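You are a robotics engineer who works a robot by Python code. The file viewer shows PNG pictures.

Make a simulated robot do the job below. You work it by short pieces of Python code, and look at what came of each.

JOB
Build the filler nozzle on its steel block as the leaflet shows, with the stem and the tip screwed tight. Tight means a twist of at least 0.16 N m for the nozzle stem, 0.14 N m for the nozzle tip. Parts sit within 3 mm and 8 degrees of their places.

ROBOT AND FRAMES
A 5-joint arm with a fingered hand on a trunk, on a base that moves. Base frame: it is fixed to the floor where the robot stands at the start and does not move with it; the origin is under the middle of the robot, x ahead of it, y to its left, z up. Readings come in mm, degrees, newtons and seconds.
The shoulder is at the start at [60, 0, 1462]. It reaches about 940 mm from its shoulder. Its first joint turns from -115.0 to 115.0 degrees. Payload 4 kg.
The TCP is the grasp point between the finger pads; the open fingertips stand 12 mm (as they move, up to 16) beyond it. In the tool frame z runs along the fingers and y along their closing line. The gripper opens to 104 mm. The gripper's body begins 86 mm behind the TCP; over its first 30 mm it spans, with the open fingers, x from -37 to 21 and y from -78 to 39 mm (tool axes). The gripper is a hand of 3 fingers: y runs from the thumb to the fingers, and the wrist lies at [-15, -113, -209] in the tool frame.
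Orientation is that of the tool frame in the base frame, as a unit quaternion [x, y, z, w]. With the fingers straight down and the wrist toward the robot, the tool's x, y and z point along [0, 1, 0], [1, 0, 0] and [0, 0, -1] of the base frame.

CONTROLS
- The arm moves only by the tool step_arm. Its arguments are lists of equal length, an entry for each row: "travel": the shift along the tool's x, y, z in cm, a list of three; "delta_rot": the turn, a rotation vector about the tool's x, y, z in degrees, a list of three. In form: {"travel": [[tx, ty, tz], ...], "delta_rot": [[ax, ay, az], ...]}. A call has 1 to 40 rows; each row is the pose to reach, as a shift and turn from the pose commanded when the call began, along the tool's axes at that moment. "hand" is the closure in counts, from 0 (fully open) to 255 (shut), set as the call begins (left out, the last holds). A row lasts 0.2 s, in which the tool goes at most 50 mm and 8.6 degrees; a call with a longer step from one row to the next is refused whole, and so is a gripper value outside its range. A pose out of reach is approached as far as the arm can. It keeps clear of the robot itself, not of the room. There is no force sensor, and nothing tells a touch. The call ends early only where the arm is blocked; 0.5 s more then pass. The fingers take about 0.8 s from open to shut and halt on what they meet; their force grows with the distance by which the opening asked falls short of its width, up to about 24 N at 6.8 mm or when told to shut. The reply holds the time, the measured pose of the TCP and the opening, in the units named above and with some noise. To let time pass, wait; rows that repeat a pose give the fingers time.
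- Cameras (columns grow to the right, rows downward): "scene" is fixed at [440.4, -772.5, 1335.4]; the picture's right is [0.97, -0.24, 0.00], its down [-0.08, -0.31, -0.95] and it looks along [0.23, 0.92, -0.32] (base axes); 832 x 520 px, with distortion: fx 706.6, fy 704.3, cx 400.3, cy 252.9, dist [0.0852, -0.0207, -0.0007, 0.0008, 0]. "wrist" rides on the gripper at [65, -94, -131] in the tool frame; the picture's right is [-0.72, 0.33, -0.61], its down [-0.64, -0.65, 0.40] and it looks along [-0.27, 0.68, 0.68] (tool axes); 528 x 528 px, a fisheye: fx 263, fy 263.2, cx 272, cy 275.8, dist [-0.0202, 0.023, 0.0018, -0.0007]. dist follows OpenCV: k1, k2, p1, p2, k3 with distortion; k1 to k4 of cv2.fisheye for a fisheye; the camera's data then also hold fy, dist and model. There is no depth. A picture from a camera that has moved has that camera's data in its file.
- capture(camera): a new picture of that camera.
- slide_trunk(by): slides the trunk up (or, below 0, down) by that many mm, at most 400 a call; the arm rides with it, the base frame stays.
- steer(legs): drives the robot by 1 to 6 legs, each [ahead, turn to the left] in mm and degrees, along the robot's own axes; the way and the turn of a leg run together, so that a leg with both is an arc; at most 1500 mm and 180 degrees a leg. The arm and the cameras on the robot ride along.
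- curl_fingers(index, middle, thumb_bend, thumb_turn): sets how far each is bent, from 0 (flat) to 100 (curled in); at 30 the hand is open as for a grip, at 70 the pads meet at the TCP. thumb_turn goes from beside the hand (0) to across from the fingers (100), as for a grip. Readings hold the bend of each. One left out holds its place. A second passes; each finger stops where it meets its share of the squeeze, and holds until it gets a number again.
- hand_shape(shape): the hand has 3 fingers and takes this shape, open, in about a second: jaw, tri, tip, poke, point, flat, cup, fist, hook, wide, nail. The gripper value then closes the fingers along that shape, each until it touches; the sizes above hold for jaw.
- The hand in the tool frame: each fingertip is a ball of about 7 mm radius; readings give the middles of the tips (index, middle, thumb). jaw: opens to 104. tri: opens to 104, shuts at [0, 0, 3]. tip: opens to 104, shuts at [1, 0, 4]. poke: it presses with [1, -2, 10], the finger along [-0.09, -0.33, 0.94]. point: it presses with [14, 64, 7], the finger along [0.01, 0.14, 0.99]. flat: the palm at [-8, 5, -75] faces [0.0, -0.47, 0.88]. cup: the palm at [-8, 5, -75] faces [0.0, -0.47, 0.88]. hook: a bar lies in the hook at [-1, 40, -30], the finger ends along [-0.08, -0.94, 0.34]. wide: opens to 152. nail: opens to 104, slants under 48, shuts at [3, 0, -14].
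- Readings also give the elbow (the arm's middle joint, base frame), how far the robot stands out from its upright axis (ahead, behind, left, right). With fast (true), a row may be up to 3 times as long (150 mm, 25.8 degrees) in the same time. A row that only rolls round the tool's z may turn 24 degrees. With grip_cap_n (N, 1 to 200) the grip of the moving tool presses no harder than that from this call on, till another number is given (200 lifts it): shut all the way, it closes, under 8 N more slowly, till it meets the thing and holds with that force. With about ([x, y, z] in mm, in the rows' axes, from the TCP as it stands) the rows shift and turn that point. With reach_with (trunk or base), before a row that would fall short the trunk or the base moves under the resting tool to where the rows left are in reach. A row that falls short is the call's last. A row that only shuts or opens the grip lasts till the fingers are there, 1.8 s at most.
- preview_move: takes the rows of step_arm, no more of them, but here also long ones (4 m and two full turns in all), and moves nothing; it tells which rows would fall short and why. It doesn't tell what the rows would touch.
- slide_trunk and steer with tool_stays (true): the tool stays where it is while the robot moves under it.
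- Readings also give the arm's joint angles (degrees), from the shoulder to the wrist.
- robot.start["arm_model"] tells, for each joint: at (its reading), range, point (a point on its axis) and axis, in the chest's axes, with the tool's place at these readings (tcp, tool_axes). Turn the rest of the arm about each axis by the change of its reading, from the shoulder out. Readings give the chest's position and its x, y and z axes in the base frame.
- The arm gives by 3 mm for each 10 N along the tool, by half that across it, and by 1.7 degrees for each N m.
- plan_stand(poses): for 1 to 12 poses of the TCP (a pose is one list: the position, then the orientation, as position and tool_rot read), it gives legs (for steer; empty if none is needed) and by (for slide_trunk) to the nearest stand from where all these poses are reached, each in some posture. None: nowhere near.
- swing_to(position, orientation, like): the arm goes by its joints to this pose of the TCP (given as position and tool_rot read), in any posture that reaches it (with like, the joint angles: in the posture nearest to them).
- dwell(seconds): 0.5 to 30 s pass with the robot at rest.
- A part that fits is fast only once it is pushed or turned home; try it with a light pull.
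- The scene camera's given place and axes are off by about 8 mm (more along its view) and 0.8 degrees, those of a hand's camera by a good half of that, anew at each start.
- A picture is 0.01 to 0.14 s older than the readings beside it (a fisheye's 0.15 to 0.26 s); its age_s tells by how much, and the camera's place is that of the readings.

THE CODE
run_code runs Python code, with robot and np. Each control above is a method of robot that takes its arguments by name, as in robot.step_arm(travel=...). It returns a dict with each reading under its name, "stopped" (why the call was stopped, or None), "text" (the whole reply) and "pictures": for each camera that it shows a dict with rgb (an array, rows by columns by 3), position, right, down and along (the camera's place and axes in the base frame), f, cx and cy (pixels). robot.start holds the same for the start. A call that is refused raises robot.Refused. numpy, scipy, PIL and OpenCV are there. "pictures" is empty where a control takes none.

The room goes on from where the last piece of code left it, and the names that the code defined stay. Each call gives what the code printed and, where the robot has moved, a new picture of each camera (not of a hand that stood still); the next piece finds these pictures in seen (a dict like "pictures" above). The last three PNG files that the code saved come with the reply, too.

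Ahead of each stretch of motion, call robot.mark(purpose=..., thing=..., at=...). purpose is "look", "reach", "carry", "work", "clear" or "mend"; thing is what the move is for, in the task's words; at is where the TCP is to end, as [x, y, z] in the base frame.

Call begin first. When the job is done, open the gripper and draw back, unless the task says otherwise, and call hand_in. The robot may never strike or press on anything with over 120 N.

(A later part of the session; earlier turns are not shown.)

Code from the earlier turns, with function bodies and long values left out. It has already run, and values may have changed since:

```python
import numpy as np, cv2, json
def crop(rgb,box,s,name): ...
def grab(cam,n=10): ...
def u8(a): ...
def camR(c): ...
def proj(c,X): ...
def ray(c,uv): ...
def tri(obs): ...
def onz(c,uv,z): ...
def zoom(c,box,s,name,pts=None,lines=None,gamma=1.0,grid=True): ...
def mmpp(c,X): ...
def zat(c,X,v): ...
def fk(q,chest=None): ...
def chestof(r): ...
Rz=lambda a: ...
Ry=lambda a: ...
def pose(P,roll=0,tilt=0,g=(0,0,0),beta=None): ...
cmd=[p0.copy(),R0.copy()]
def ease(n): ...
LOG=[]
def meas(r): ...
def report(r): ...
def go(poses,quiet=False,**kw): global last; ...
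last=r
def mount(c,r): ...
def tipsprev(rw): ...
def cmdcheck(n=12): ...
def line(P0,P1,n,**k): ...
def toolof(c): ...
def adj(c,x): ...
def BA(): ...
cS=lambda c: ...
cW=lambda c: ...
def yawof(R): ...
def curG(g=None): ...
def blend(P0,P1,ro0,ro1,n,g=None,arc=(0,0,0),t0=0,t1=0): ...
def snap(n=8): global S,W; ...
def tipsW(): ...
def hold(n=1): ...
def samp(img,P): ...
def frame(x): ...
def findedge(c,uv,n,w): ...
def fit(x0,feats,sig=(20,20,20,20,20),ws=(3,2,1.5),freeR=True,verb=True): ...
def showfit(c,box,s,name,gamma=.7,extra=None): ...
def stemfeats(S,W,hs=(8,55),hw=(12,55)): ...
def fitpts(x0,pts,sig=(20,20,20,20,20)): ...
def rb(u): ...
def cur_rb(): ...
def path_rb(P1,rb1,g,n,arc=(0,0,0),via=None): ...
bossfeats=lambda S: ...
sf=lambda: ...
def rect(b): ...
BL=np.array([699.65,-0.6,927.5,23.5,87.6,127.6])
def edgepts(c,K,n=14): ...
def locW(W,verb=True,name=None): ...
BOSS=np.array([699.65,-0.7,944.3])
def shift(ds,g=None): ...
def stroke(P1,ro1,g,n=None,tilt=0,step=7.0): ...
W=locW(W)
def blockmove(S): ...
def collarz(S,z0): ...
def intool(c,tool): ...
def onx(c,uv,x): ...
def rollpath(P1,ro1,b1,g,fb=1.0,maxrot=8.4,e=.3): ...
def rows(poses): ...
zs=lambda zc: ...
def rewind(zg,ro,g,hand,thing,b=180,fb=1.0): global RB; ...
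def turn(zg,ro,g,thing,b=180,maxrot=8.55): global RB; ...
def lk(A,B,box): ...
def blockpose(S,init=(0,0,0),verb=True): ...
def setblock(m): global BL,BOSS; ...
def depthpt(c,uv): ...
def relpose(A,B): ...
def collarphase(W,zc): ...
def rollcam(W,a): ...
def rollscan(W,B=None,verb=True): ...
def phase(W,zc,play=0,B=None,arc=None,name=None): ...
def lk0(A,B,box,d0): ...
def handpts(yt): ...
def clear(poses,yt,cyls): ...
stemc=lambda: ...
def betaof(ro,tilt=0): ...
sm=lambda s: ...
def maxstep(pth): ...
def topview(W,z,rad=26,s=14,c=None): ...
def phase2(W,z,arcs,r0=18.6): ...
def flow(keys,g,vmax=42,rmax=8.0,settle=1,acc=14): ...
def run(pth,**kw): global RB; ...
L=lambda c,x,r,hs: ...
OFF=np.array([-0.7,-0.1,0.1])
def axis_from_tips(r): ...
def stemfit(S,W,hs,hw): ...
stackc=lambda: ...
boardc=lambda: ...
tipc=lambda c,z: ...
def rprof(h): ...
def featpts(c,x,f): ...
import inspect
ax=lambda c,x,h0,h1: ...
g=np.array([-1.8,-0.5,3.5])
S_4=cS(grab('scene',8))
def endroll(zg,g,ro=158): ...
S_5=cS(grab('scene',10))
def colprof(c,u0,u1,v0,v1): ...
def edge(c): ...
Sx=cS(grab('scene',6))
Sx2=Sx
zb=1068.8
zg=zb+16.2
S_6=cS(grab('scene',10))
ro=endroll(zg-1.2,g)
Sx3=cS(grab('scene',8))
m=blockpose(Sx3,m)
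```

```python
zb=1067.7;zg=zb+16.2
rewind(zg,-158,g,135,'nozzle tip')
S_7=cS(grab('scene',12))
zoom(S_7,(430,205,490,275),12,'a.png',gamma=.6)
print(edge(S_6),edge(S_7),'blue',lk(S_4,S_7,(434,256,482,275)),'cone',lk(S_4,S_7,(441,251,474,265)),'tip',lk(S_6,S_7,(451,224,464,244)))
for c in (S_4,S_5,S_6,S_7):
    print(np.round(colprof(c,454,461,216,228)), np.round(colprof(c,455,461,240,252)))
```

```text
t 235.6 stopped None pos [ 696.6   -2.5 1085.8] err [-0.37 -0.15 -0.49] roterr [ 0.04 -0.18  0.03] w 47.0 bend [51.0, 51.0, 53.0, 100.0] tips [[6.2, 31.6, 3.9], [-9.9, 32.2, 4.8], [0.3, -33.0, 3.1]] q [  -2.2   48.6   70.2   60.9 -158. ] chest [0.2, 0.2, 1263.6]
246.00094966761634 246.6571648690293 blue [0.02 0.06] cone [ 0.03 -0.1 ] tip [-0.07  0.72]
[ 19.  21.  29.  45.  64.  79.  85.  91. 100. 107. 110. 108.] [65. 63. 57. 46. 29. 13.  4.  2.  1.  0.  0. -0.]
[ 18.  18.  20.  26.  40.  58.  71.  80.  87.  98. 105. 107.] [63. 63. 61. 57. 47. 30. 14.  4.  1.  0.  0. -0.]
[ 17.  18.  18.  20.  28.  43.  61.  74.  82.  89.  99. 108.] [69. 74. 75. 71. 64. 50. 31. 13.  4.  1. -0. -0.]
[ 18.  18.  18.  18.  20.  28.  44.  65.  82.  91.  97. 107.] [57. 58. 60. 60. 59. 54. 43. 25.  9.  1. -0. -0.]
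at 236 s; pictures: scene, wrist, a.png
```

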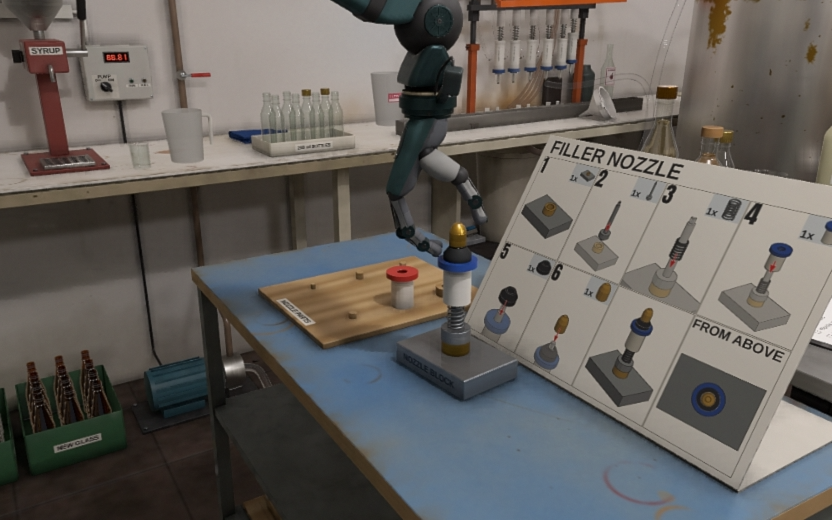

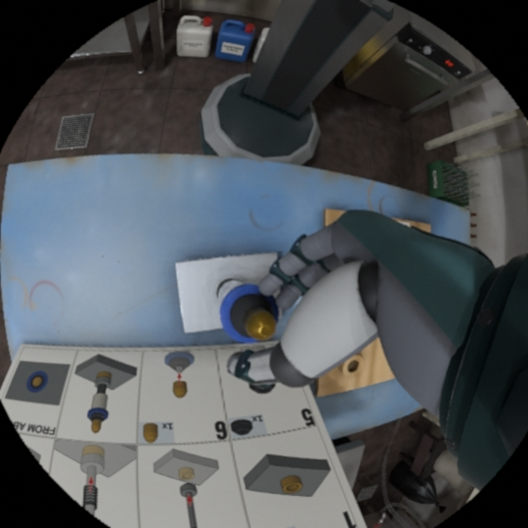

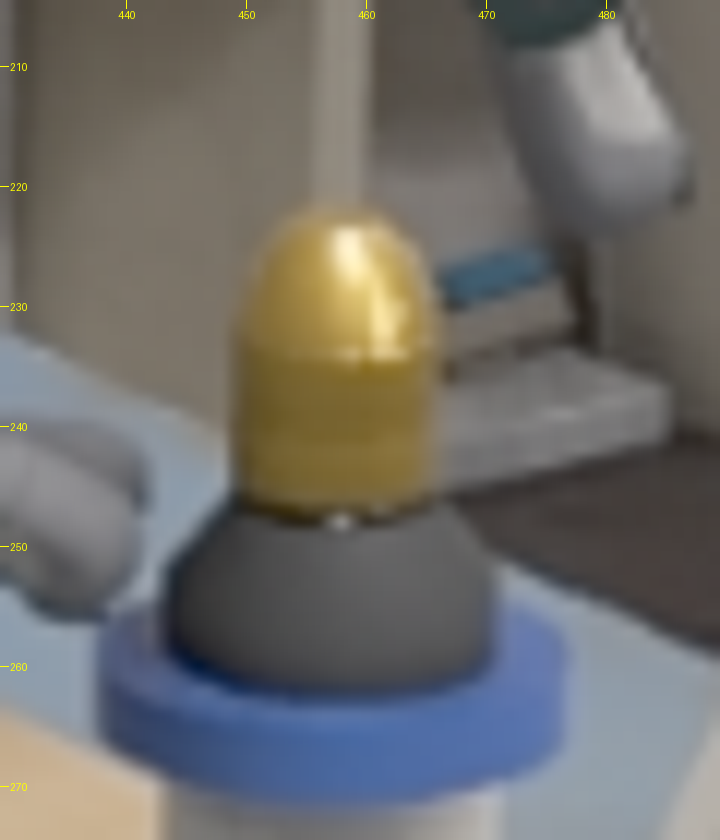

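```python
w0=seen['wrist'];print({k:v for k,v in w0.items() if k!='rgb'})
ws=[robot.capture(camera='wrist')['pictures']['wrist'] for i in range(4)]
for w in ws: print(w.get('age_s'),lk(w0,w,(170,15,270,70)),lk(w0,w,(140,400,320,460)))
snap(6)
K=rect(BL)
zoom(W,(140,220,330,380),5,'a.png',gamma=.8,lines=[proj(W,np.array([K[i],K[(i+1)%4]])) for i in range(4)])
```

```text
{'position': array([ 668.7,  -61.5, 1246.3]), 'right': array([-0.35,  0.89,  0.29]), 'down': array([0.94, 0.34, 0.07]), 'along': array([-0.04,  0.3 , -0.95]), 'f': 263.0, 'cx': 272.0, 'cy': 275.8, 'fy': 263.2, 'dist': array([-0.02,  0.02,  0.  , -0.  ]), 'model': 'fisheye', 'age_s': 0.208}
0.208 [0. 0.] [ 0. -0.]
0.208 [-0. -0.] [ 0. -0.]
0.208 [0. 0.] [0. 0.]
0.208 [-0. -0.] [0. 0.]
tool(cam) [ 694.62   -1.63 1085.16] vs cmd [-2.35  0.72 -1.13] [-0.01 -0.12 -0.04]
at 236 s; pictures: a.png
```

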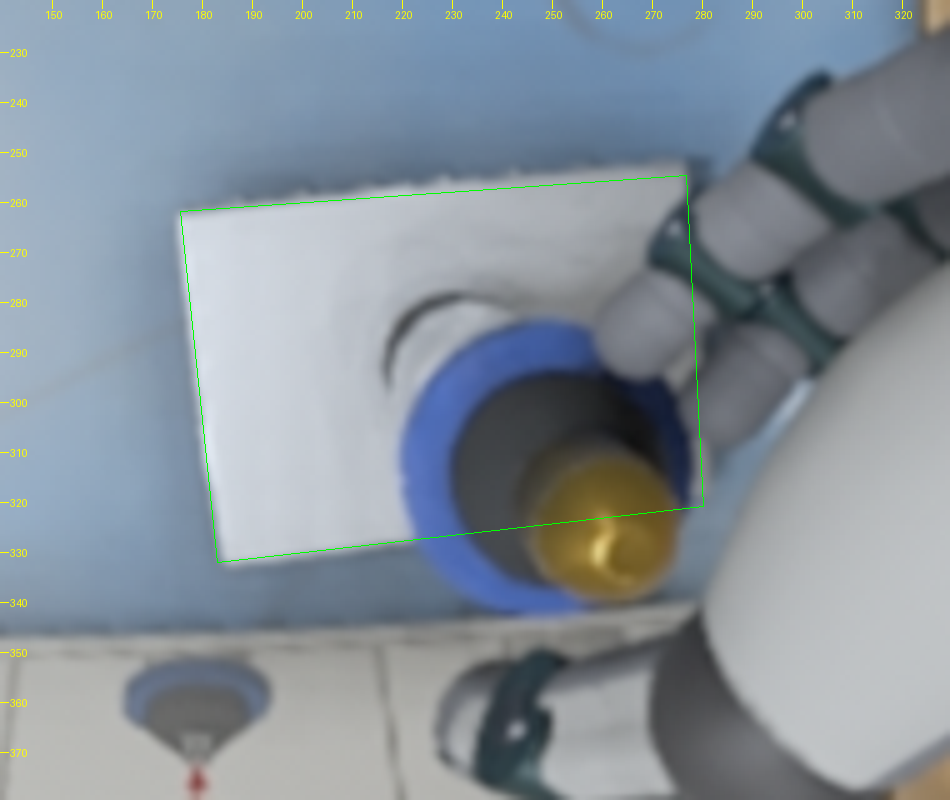

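```python
robot.mark(purpose='reach',thing='nozzle tip',at=cmd[0].tolist())
go(hold(),hand=255,grip_cap_n=12)
ro=endroll(zg-.9,g)
turn(zg-.9,ro,g,'nozzle tip')
Sx4=cS(grab('scene',12));m=blockpose(Sx4,m)
zoom(Sx4,(430,205,490,275),12,'b.png',gamma=.6)
print('line',lk(Sx3,Sx4,(453,225,464,236)),'blue',lk(Sx3,Sx4,(434,256,482,275)))
for c in (S_7,Sx2,Sx3,Sx4):
    print(np.round(colprof(c,452,457,217,228)), np.round(c['rgb'][229:239,453:463].mean((1,2))))
rs=[robot.capture(camera='scene') for i in range(1)]
print(last['joint angles'])
```

```text
t 237.4 stopped None pos [ 696.5   -2.4 1085.8] err [-0.47 -0.05 -0.49] roterr [-0.07  0.1  -0.27] w 18.6 bend [64.0, 63.0, 63.0, 100.0] tips [[5.1, 14.8, 4.1], [-11.1, 16.4, 4.3], [1.7, -16.1, 2.9]] q [  -2.2   48.7   70.1   61.1 -157.8] chest [0.2, 0.2, 1263.6]
t 245.7 stopped None pos [ 699.    -6.3 1085.3] err [ 0.18 -1.92 -0.09] roterr [-0.01 -0.05 -0.04] w 17.1 bend [65.0, 63.0, 63.0, 100.0] tips [[7.4, 14.3, 3.9], [-11.1, 16.4, 4.3], [-0.5, -16.3, 3.0]] q [  1.1  47.4  72.7  59.9 146. ] chest [0.7, -0.2, 1263.6]
block moved [-0.41 -0.9   0.93] cost 0.28954557155076394
line [0.13 0.69] blue [-0.21 -0.21]
[18. 18. 18. 19. 24. 34. 49. 64. 75. 82. 85.] [116. 115. 111. 105.  93.  92.  58.  50.  49.  48.]
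[18. 18. 19. 22. 30. 41. 53. 62. 67. 70. 71.] [109. 109. 103.  94. 109.  67.  62.  65.  65.  65.]
[18. 18. 18. 20. 23. 33. 47. 62. 73. 78. 80.] [110. 107. 104.  96.  83.  83.  46.  35.  40.  58.]
[18. 18. 18. 18. 19. 23. 32. 49. 66. 78. 84.] [127. 121. 115. 108.  98.  85.  73.  50.  38.  52.]
[1.1, 47.4, 0.0, 72.7, 0.0, 59.9, 146.0]
at 246 s; pictures: scene, wrist, b.png
```

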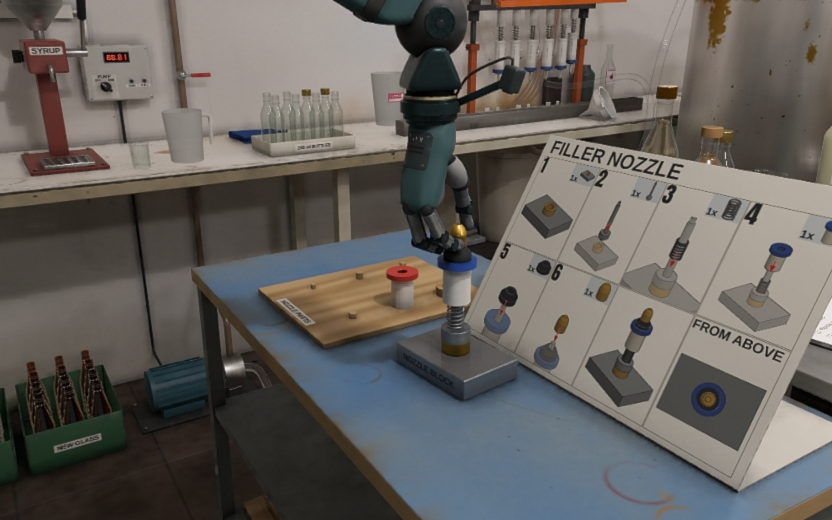

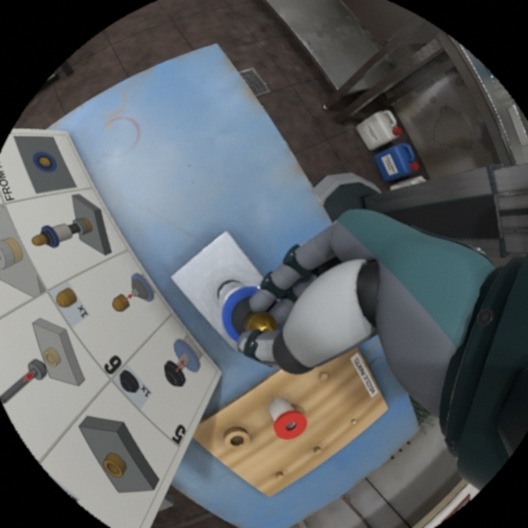

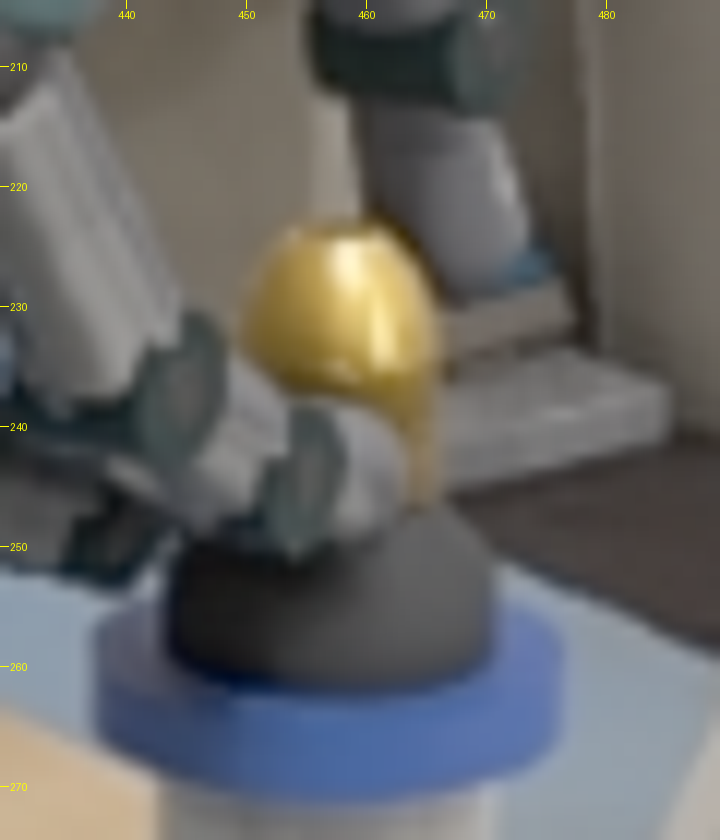

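```python
zb=1066.5;zg=1083.1
rewind(zg,-158,g,135,'nozzle tip')
S_8=cS(grab('scene',12))
zoom(S_8,(430,205,490,275),12,'a.png',gamma=.6)
print(edge(S_7),edge(S_8),'blue',lk(S_4,S_8,(434,256,482,275)),'cone',lk(S_4,S_8,(441,251,474,265)),'tip',lk(S_7,S_8,(451,225,464,245)))
for c in (S_4,S_5,S_6,S_7,S_8):
    print(np.round(colprof(c,454,461,216,228)), np.round(colprof(c,455,461,240,252)))
```

```text
t 252.9 stopped None pos [ 696.7   -1.2 1085.6] err [-0.27  1.15  0.11] roterr [-0.03 -0.14  0.27] w 49.4 bend [51.0, 51.0, 51.0, 100.0] tips [[5.5, 32.2, 4.2], [-11.0, 31.8, 3.6], [0.3, -33.0, 3.1]] q [  -2.2   48.8   70.1   60.9 -158.2] chest [0.2, 0.2, 1263.6]
246.6571648690293 247.66720257234726 blue [-0.2  -0.08] cone [-0.04 -0.26] tip [0.08 0.83]
[ 19.  21.  29.  45.  64.  79.  85.  91. 100. 107. 110. 108.] [65. 63. 57. 46. 29. 13.  4.  2.  1.  0.  0. -0.]
[ 18.  18.  20.  26.  40.  58.  71.  80.  87.  98. 105. 107.] [63. 63. 61. 57. 47. 30. 14.  4.  1.  0.  0. -0.]
[ 17.  18.  18.  20.  28.  43.  61.  74.  82.  89.  99. 108.] [69. 74. 75. 71. 64. 50. 31. 13.  4.  1. -0. -0.]
[ 18.  18.  18.  18.  20.  28.  44.  65.  82.  91.  97. 107.] [57. 58. 60. 60. 59. 54. 43. 25.  9.  1. -0. -0.]
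[ 18.  18.  18.  18.  18.  20.  29.  46.  69.  88.  96. 102.] [57. 58. 60. 63. 62. 59. 54. 43. 25. 10.  2.  0.]
at 253 s; pictures: scene, wrist, a.png
```

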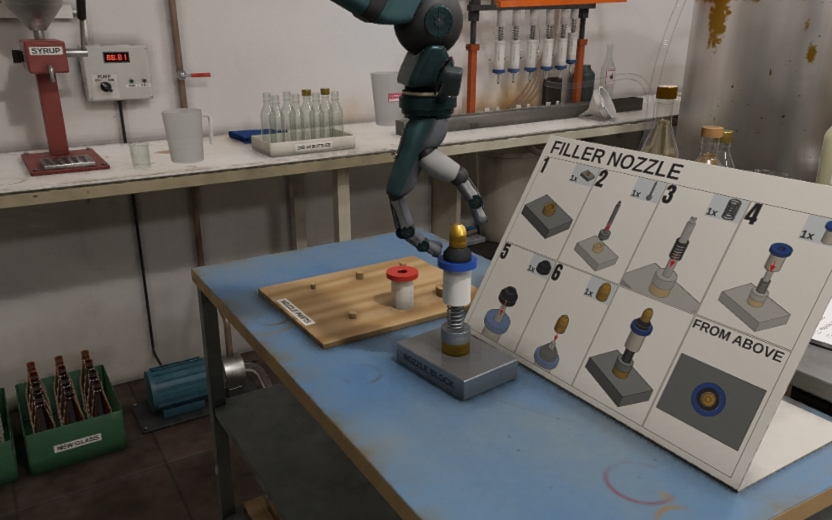

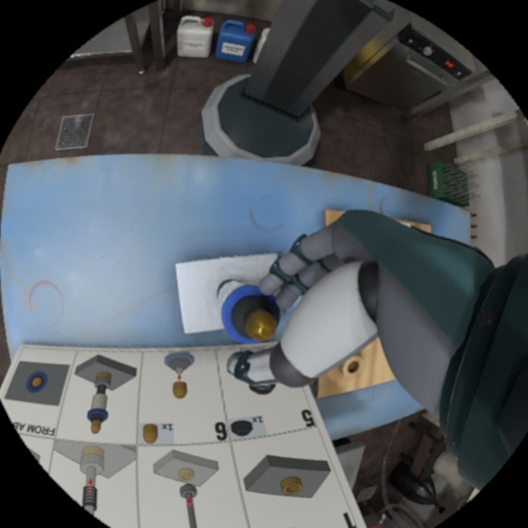

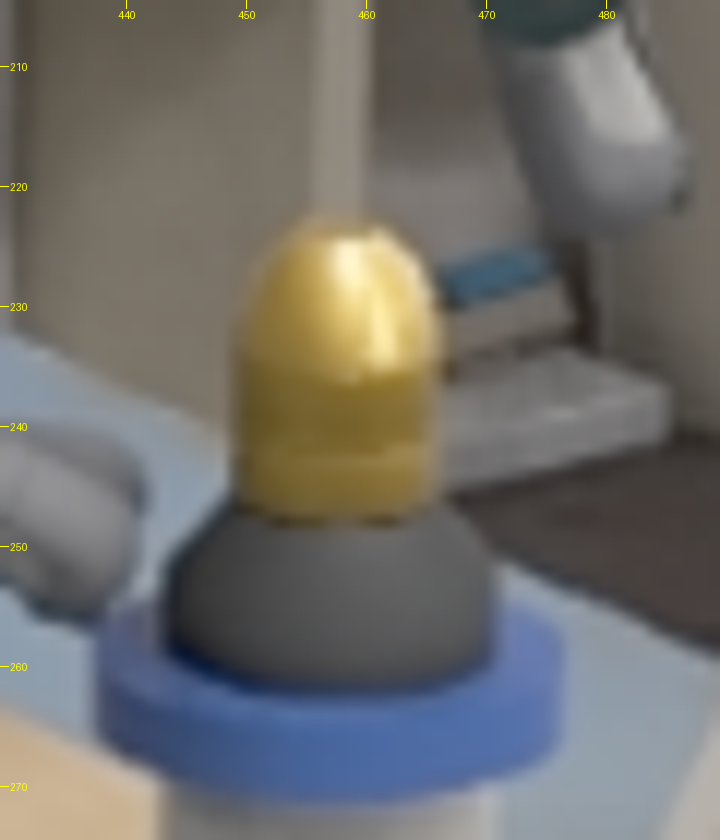

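```python
robot.mark(purpose='reach',thing='nozzle tip',at=cmd[0].tolist())
go(hold(),hand=255,grip_cap_n=12)
Sc=cS(grab('scene',12))
turn(zg-.5,70,g,'nozzle tip')
Sx5=cS(grab('scene',12));m=blockpose(Sx5,m)
zoom(Sx5,(430,205,490,275),12,'b.png',gamma=.6)
zoom(Sc,(430,205,490,275),12,'a.png',gamma=.6)
print('line',lk(S_8,Sx5,(453,225,464,236)),'blue',lk(S_8,Sx5,(434,256,482,275)))
for c in (S_7,S_8,Sc,Sx4,Sx5):
    print(np.round(colprof(c,452,457,217,230)), np.round(colprof(c,455,461,217,230)))
```

```text
t 254.8 stopped None pos [ 696.    -1.2 1084.5] err [-0.97  1.15 -0.99] roterr [-0.06  0.02 -0.09] w 17.2 bend [64.0, 63.0, 62.0, 100.0] tips [[6.1, 14.7, 4.6], [-10.5, 16.4, 5.4], [0.7, -16.2, 3.6]] q [  -2.3   48.8   70.1   61.1 -158. ] chest [-0.1, 0.5, 1263.6]
t 261.5 stopped None pos [ 704.8   -4.4 1086.9] err [ 2.43 -1.    1.91] roterr [-0.05 -0.58 -0.1 ] w 14.0 bend [70.0, 61.0, 64.0, 100.0] tips [[6.4, 8.9, 2.8], [-11.2, 17.9, 5.3], [-0.8, -16.4, 3.6]] q [ 3.8 54.9 58.5 66.1 70. ] chest [1.2, -0.3, 1264.7]
block moved [-0.52 -0.79  1.02] cost 0.29925174732724125
line [-0.43  0.65] blue [0.08 0.47]
[18. 18. 18. 19. 24. 34. 49. 64. 75. 82. 85. 86. 85.] [ 18.  18.  18.  20.  29.  46.  68.  85.  93. 100. 110. 118. 119.]
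[18. 18. 18. 18. 19. 24. 35. 51. 68. 81. 87. 90. 90.] [ 18.  18.  18.  18.  21.  29.  48.  72.  90.  98. 104. 112. 121.]
[18. 18. 18. 18. 19. 22. 29. 41. 53. 63. 70. 75. 77.] [ 16.  17.  17.  17.  19.  25.  39.  57.  73.  85.  96. 107. 113.]
[18. 18. 18. 18. 19. 23. 32. 49. 66. 78. 84. 86. 84.] [ 15.  16.  16.  16.  18.  25.  41.  64.  85.  96. 102. 111. 119.]
[ 2.  1.  1.  0.  0.  1.  6. 17. 36. 55. 67. 73. 76.] [-0. -0. -0. -0. -0.  1.  7. 21. 48. 74. 89. 93. 92.]
at 262 s; pictures: scene, wrist, b.png, a.png
```

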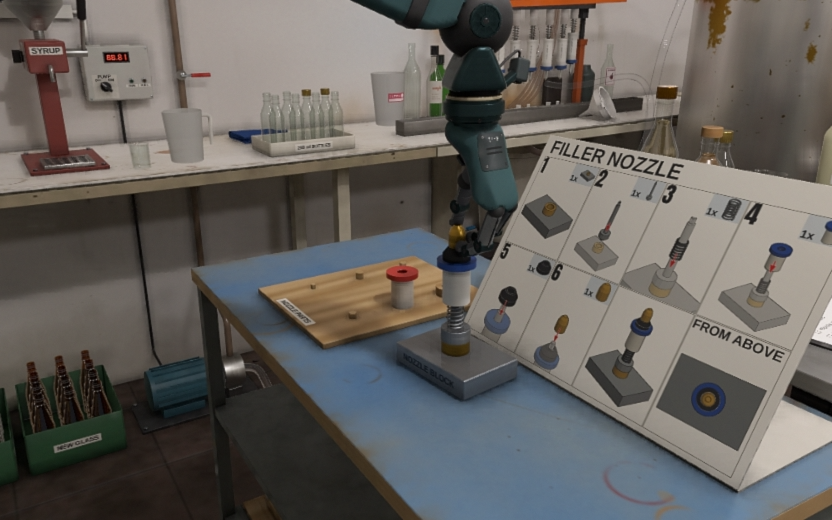

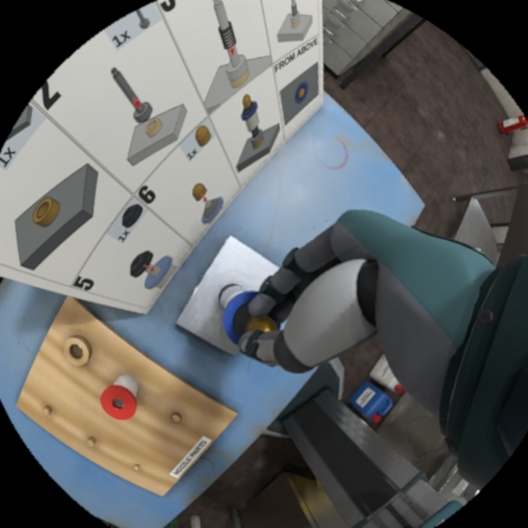

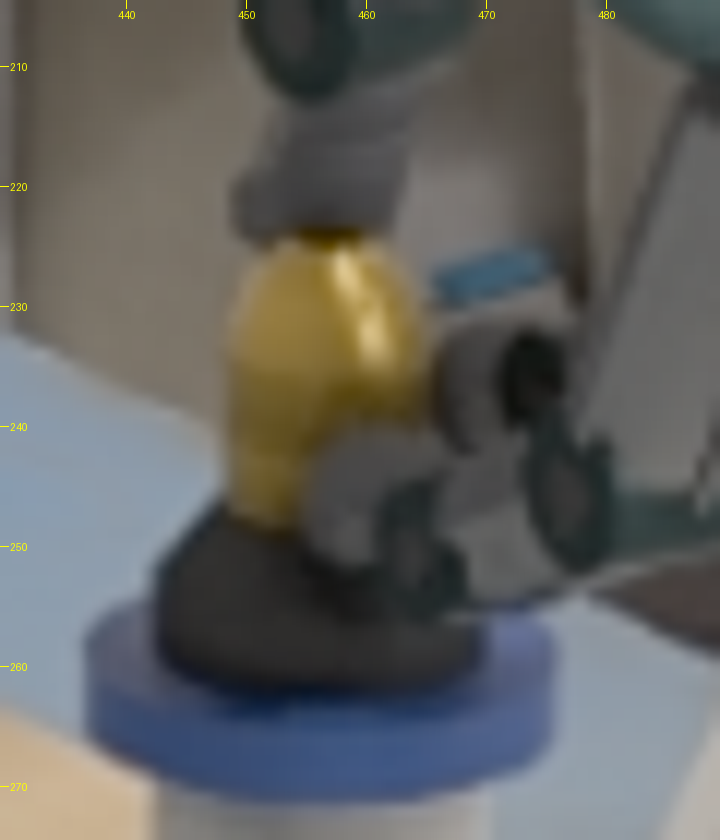

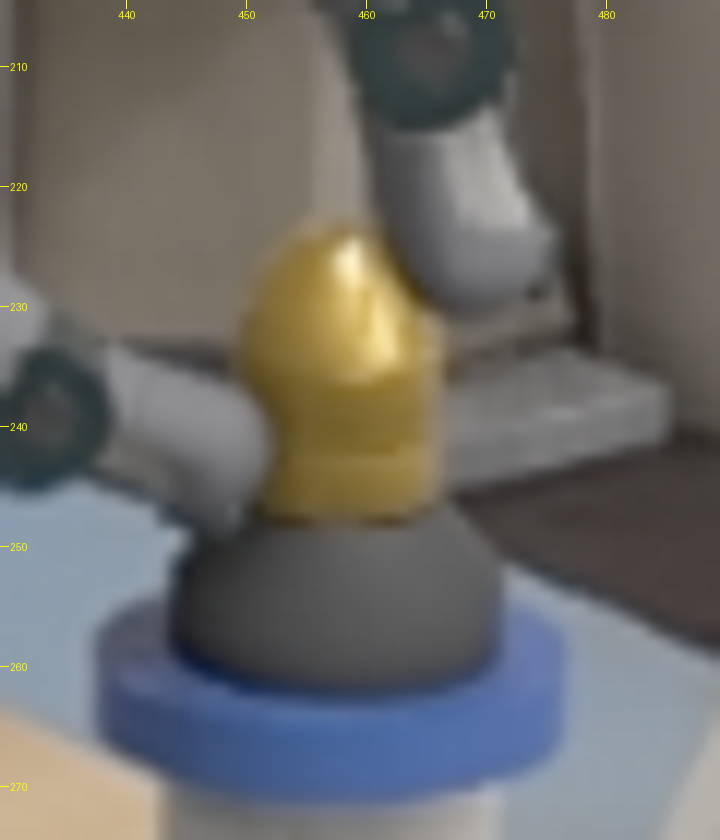

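```python
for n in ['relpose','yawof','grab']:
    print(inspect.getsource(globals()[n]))
for i,(p,R,r) in enumerate(LOG):
    print(i,r['time_s'],r['shape'],r['grip_width'],r['fingertips'],r['joint angles'][-2:],np.round(p,0))
```

```text
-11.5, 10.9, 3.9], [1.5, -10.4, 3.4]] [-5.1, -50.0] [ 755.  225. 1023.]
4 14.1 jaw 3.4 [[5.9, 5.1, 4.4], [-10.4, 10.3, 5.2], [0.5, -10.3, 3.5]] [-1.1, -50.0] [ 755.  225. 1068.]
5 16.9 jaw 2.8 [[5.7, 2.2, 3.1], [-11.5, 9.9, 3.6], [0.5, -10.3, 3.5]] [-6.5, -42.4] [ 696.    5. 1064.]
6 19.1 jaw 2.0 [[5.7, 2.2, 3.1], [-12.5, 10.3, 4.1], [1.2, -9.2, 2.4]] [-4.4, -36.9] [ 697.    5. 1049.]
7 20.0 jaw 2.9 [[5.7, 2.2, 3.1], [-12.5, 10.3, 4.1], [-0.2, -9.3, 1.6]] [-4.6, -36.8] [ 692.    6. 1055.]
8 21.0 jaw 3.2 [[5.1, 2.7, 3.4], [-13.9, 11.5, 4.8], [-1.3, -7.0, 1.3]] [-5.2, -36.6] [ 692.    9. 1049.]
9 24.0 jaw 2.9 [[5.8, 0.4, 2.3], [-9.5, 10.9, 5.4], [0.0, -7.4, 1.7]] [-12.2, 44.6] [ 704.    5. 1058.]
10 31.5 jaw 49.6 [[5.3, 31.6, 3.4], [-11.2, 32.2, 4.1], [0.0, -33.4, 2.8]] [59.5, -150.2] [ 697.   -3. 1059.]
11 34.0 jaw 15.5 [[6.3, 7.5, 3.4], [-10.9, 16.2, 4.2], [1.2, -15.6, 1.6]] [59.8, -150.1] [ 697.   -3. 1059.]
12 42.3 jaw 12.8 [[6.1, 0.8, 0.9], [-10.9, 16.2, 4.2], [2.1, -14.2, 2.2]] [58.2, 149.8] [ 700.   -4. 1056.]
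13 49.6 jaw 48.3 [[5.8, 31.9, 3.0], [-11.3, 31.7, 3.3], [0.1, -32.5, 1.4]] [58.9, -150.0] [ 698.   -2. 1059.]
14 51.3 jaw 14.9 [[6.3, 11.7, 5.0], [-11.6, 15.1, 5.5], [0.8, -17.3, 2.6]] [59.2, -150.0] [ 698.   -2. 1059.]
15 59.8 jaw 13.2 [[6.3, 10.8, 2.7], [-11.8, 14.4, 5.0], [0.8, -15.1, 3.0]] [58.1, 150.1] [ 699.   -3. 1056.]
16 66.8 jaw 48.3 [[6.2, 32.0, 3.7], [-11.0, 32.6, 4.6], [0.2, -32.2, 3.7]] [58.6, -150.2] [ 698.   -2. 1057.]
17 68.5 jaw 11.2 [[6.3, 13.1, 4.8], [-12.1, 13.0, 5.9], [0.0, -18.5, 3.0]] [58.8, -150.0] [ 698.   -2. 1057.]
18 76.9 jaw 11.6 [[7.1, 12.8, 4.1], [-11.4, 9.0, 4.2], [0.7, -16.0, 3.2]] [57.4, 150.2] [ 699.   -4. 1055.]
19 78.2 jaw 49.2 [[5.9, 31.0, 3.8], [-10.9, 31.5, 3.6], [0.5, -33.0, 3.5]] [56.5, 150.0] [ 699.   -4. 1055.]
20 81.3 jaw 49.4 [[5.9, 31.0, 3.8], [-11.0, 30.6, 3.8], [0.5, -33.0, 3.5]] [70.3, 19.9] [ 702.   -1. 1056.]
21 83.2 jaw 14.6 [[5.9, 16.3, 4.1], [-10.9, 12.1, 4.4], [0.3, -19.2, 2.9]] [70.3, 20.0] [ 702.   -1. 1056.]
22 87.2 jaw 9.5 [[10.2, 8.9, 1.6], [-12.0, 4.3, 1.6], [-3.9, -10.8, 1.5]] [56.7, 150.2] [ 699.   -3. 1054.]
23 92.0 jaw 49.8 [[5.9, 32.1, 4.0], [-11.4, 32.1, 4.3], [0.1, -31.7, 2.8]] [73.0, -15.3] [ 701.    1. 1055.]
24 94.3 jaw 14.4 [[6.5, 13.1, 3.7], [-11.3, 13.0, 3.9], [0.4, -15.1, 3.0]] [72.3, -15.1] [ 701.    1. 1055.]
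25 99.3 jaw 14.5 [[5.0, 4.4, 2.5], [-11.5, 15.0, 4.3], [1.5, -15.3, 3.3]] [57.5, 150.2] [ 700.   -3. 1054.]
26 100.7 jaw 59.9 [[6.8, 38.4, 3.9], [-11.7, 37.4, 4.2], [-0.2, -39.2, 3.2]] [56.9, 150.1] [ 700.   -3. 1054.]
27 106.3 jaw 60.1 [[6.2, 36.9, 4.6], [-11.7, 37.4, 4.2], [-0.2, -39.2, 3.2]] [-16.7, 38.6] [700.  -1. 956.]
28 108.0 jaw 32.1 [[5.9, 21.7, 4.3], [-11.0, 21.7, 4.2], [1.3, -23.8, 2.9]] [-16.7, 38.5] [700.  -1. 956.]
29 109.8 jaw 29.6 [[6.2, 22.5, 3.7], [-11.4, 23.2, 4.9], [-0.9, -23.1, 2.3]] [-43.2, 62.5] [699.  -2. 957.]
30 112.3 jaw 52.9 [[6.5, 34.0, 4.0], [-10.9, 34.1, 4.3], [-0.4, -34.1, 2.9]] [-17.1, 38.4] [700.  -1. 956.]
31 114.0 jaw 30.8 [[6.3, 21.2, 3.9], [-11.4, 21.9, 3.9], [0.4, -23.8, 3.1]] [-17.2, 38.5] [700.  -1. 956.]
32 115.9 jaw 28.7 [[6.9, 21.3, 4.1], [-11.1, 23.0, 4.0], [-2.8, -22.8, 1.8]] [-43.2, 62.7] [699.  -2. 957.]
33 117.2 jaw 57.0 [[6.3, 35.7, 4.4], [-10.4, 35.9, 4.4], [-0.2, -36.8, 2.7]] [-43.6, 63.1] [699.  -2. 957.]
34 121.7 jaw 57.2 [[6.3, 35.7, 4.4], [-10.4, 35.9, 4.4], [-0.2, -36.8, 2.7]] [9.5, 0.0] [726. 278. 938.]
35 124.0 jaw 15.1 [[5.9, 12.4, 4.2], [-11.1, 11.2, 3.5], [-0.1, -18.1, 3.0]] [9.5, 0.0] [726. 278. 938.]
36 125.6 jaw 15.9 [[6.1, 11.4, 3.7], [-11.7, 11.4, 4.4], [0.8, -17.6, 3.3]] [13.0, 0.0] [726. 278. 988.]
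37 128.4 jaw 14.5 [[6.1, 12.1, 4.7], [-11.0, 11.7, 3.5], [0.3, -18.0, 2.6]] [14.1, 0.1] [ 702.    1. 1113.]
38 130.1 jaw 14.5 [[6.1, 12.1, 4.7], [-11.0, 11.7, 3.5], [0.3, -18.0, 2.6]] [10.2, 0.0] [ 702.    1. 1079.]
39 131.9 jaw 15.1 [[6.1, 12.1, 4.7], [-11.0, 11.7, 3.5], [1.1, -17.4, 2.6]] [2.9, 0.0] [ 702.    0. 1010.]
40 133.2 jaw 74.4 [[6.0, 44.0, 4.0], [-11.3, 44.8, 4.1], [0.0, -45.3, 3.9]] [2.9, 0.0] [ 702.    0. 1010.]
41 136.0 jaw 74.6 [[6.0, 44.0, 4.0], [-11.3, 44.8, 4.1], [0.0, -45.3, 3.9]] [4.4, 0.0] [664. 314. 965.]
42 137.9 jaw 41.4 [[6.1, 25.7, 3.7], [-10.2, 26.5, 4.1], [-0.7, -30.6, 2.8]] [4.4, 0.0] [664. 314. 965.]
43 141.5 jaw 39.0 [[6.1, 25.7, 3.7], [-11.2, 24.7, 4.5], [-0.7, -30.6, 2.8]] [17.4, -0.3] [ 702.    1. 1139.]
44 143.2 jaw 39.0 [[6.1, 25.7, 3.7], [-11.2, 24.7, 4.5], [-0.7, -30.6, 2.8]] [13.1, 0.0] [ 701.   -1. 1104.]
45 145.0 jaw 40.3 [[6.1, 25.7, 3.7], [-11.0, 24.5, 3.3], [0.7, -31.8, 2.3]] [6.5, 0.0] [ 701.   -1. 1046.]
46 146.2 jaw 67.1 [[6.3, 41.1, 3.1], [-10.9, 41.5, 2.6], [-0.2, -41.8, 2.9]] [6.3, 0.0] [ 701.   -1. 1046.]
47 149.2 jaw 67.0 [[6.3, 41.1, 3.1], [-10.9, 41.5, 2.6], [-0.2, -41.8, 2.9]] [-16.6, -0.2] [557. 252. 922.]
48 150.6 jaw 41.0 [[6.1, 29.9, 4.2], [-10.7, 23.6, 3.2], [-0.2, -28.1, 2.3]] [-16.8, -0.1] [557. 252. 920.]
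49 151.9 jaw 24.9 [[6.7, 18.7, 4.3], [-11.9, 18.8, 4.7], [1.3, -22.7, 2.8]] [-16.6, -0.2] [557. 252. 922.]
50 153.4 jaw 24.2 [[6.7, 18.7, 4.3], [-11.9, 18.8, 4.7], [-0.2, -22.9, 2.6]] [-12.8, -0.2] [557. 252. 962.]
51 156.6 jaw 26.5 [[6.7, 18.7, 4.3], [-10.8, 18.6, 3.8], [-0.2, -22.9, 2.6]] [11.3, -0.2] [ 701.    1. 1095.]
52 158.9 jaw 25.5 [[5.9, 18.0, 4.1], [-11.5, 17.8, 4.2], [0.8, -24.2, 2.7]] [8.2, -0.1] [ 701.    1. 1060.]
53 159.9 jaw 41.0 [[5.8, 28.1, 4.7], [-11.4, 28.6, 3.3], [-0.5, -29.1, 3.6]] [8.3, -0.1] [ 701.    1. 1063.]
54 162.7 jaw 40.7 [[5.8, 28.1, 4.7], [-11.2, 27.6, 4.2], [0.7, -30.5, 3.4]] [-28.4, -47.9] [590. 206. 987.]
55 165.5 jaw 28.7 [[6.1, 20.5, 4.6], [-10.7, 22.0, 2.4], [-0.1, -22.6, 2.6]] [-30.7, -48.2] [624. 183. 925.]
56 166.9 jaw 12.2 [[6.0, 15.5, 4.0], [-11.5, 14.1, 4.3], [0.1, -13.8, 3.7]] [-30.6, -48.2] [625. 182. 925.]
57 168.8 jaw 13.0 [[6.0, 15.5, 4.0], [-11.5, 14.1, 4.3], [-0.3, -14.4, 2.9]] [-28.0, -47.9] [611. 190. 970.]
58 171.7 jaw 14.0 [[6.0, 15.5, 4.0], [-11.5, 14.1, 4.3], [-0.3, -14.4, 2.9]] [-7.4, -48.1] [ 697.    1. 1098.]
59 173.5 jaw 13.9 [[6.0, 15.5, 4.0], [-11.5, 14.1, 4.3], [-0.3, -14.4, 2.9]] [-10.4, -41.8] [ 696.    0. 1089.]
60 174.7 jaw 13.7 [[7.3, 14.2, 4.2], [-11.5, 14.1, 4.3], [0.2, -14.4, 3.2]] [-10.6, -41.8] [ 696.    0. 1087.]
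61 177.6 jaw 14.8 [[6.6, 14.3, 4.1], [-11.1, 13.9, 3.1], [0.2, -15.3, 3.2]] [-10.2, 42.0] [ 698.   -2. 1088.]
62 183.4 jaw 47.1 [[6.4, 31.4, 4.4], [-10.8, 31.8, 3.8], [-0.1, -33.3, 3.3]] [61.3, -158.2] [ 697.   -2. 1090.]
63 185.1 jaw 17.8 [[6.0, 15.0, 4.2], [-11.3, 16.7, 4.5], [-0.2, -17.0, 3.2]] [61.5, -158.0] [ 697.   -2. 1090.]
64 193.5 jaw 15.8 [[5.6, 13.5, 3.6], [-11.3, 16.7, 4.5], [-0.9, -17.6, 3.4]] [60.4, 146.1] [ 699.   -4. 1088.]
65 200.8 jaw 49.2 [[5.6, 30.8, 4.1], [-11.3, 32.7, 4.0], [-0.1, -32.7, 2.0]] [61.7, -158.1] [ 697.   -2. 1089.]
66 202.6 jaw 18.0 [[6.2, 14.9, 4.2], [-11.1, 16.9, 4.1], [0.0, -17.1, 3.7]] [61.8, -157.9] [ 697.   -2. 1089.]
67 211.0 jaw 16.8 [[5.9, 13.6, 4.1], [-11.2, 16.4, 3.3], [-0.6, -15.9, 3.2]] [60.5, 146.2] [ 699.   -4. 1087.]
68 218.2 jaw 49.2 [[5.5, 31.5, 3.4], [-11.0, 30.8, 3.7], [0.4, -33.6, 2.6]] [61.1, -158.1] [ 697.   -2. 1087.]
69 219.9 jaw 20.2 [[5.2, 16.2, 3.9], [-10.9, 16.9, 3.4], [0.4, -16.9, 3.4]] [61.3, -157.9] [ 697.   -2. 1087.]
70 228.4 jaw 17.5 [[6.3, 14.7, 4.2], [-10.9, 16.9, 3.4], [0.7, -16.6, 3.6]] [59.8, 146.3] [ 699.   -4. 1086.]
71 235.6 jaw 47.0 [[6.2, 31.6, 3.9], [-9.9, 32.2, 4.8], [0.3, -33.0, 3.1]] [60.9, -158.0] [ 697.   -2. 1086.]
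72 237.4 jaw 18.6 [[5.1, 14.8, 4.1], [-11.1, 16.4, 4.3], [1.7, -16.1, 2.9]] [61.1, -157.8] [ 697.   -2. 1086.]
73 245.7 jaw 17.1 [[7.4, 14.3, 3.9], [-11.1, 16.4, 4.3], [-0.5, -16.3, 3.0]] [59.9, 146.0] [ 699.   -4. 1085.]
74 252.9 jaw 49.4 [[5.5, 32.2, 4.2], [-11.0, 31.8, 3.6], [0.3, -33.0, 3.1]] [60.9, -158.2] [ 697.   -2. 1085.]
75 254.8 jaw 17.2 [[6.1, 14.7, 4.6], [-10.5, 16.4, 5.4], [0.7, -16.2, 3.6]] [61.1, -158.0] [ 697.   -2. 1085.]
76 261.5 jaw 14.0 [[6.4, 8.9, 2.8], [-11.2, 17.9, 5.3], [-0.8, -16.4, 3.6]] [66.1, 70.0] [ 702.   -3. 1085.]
at 262 s; pictures: none, as the robot has not moved
```

```python
zb=1065.8;g2=np.array([-2.0,0.0,3.6])
for ro in (0,10,20,30,40,50,55,60,62):
    p,R=pose(np.r_[BOSS[:2],zb+11.8],roll=ro,g=g2)
    tp=p+np.array([[6.3,13.8,4],[-11.2,13.8,4],[0,-16,3]])@R.T
    print(ro,round(betaof(ro),1),'psi',round(-np.degrees(np.arctan2(R[1,1],R[0,1])),1),'tips h',np.round(tp[:,2]-zb,1),np.round(clear([(p,R)],14.5,stackc())[0],1))
b0=betaof(18)
for fb_ in (1.,):
    pth=rollpath(np.r_[BOSS[:2],zb+11.3]-OFF,18,b0,g2,maxrot=8.4,fb=fb_)
    print(len(pth),np.round(clear(pth,31.5,stackc()+tipc(BOSS[:2],zb-1)).min(0),1))
```

```text
0 143.0 psi 1.3 tips h [11.4 11.4 12.4] [  2.7   5.7   8.9  12.7  20.7 127.9]
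10 142.6 psi 9.8 tips h [12.3 10.4 12.6] [  2.7   5.3   8.1  11.8  19.8 129.2]
20 141.3 psi 18.2 tips h [13.2  9.4 12.8] [  2.7   4.5   7.1  10.8  18.8 131.4]
30 139.0 psi 26.4 tips h [14.1  8.4 13. ] [  2.8   3.5   6.1   9.7  17.7 134.4]
40 135.5 psi 34.1 tips h [15.2  7.3 13.2] [  2.8   2.5   4.9   8.6  16.6 136.9]
50 130.5 psi 41.2 tips h [16.3  6.1 13.5] [  2.8   1.3   3.7   7.4  15.4 138.9]
55 127.3 psi 44.4 tips h [16.9  5.5 13.6] [  2.8   0.7   3.    6.8  14.8 140. ]
60 123.6 psi 47.4 tips h [17.5  4.9 13.7] [  2.8   0.1   2.4   6.2  14.2 141.3]
62 121.9 psi 48.5 tips h [17.8  4.6 13.7] [  2.8  -0.2   2.1   5.9  13.9 141.8]
12 [ 15.    9.    6.1   4.2   6.4   9.9  11.1  13.1  14.7 120.9]
at 262 s; pictures: none, as the robot has not moved
```

```python
b0=betaof(-28);zg2=zb+11.0
pth=rollpath(np.r_[BOSS[:2],zg2]-OFF,-28,b0,g2,maxrot=13)
cl=clear(pth,31.5,stackc()+tipc(BOSS[:2],zb-1)).min(0);print(len(pth),np.round(cl,1));assert cl.min()>3.5
rewind(zg2,-28,g2,135,'nozzle tip',b=b0)
S_9=cS(grab('scene',12));m=blockpose(S_9,m)
zoom(S_9,(425,200,495,275),11,'a.png',gamma=.6)
print(edge(S_8),edge(S_9),'blue',lk(S_8,S_9,(434,256,482,275)),'cone',lk(S_8,S_9,(441,251,474,265)))
for c in (S_7,S_8,S_9):
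    print(np.round(colprof(c,454,461,216,228)), np.round(colprof(c,455,461,240,252)))
snap(8)
x1=np.r_[BOSS[:2],zb,0,0]
zoom(W,(190,250,320,380),7,'b.png',gamma=.7,lines=L(W,x1,10.1,[0,14.5])+L(W,x1,4.4,[27]))
```

```text
12 [ 15.1   9.1   6.1   4.3   6.5   9.9  11.1  13.1  14.7 116. ]
t 265.6 stopped None pos [ 697.7    1.6 1080. ] err [-1.09  0.33  0.48] roterr [-0.07 -0.06  0.02] w 49.5 bend [51.0, 51.0, 50.0, 100.0] tips [[6.7, 31.6, 4.4], [-11.4, 32.6, 4.0], [0.3, -32.5, 2.5]] q [ -0.4  37.9  97.3   4.4 -28.1] chest [1.0, 1.4, 1263.9]
block moved [-0.41 -0.91  0.91] cost 0.26055501657718066
247.66720257234726 248.17683881064164 blue [0.1  0.24] cone [-0.06  0.13]
[ 18.  18.  18.  18.  20.  28.  44.  65.  82.  91.  97. 107.] [57. 58. 60. 60. 59. 54. 43. 25.  9.  1. -0. -0.]
[ 18.  18.  18.  18.  18.  20.  29.  46.  69.  88.  96. 102.] [57. 58. 60. 63. 62. 59. 54. 43. 25. 10.  2.  0.]
[ 18.  18.  18.  18.  18.  19.  22.  33.  54.  77.  93. 100.] [57. 57. 57. 59. 60. 59. 56. 49. 34. 16.  5.  1.]
tool(cam) [ 697.42    1.84 1079.83] vs cmd [-1.38  0.57  0.31] [ 0.03 -0.    0.15]
at 266 s; pictures: scene, wrist, a.png, b.png
```

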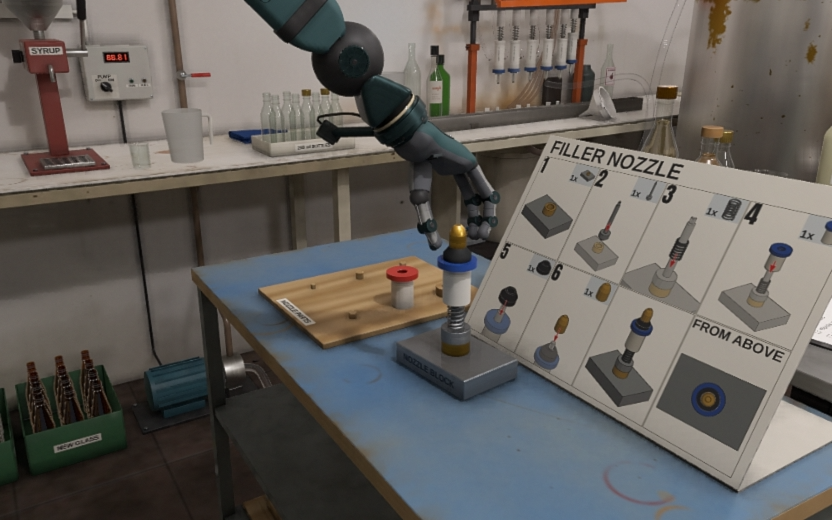

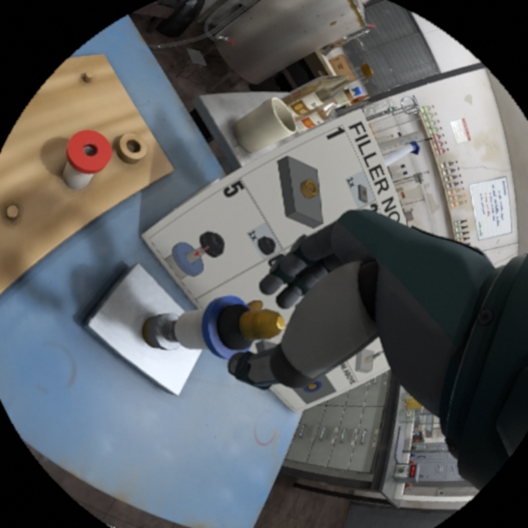

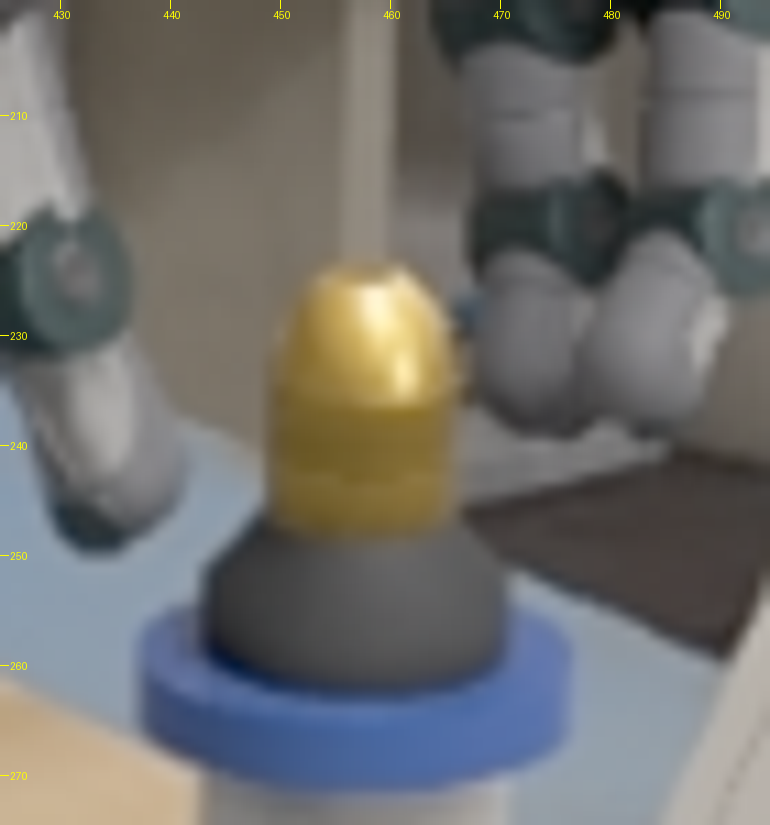

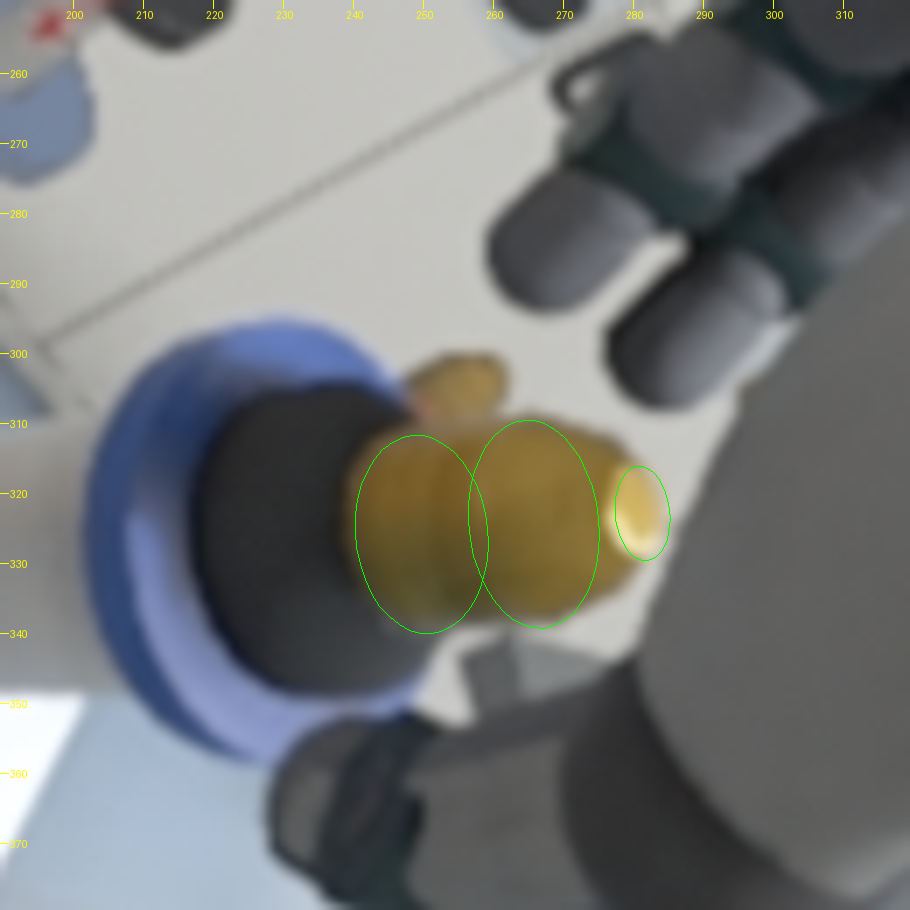

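```python
robot.mark(purpose='reach',thing='nozzle tip',at=cmd[0].tolist())
go(hold(),hand=255,grip_cap_n=200)
Sg=cS(grab('scene',8));print('blue',lk(S_9,Sg,(434,256,482,275)));blockpose(Sg,m)
pth=stroke(np.r_[BOSS[:2],zg2]-OFF,26,g=g2,n=10);pth+=[pth[-1]]
print(len(pth),maxstep(pth),np.round(clear(pth,14.5,stackc()).min(0),1))
assert 'every row' in robot.preview_move(**rows(pth))['text']
robot.mark(purpose='work',thing='nozzle tip',at=pth[-1][0].tolist())
go(pth);RB=list(cur_rb())
snap(10);S_L,W_L=S,W
print('blue',lk(S_9,S,(434,256,482,275)));blockpose(S,m)
zoom(S,(425,200,495,275),11,'a.png',gamma=.6)
zoom(W,(190,250,320,380),7,'b.png',gamma=.7)
```

```text
t 267.9 stopped None pos [ 698.2    1.7 1079.1] err [-0.59  0.43 -0.42] roterr [-0.07 -0.06  0.02] w 12.0 bend [66.0, 67.0, 63.0, 100.0] tips [[5.6, 12.0, 3.8], [-12.5, 11.1, 3.9], [-0.4, -16.5, 2.6]] q [ -0.4  37.9  97.2   4.3 -28. ] chest [1.3, 1.5, 1263.9]
blue [-0.05 -0.01]
block moved [-0.42 -0.91  0.93] cost 0.26714031722629594
11 (np.float64(6.888342563559279), np.float64(0.35661551197943786)) [  1.9   3.3   5.7   9.3  17.3 126.5]
t 270.3 stopped None pos [ 700.6   -0.4 1078.9] err [ 0.3   0.27 -1.82] roterr [-0.12  0.27  0.25] w 10.5 bend [68.0, 67.0, 63.0, 100.0] tips [[7.1, 10.0, 4.1], [-12.0, 11.8, 4.2], [-2.0, -15.3, 2.2]] q [ 2.7 37.8 98.9  3.5 25.7] chest [1.1, 1.6, 1263.9]
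tool(cam) [ 699.6    -0.18 1080.48] vs cmd [-0.69  0.49 -0.24] [-0.17  0.08  0.16]
blue [ 0.13 -0.01]
block moved [-0.42 -0.9   0.92] cost 0.2848306170934355
at 270 s; pictures: scene, wrist, a.png, b.png
```

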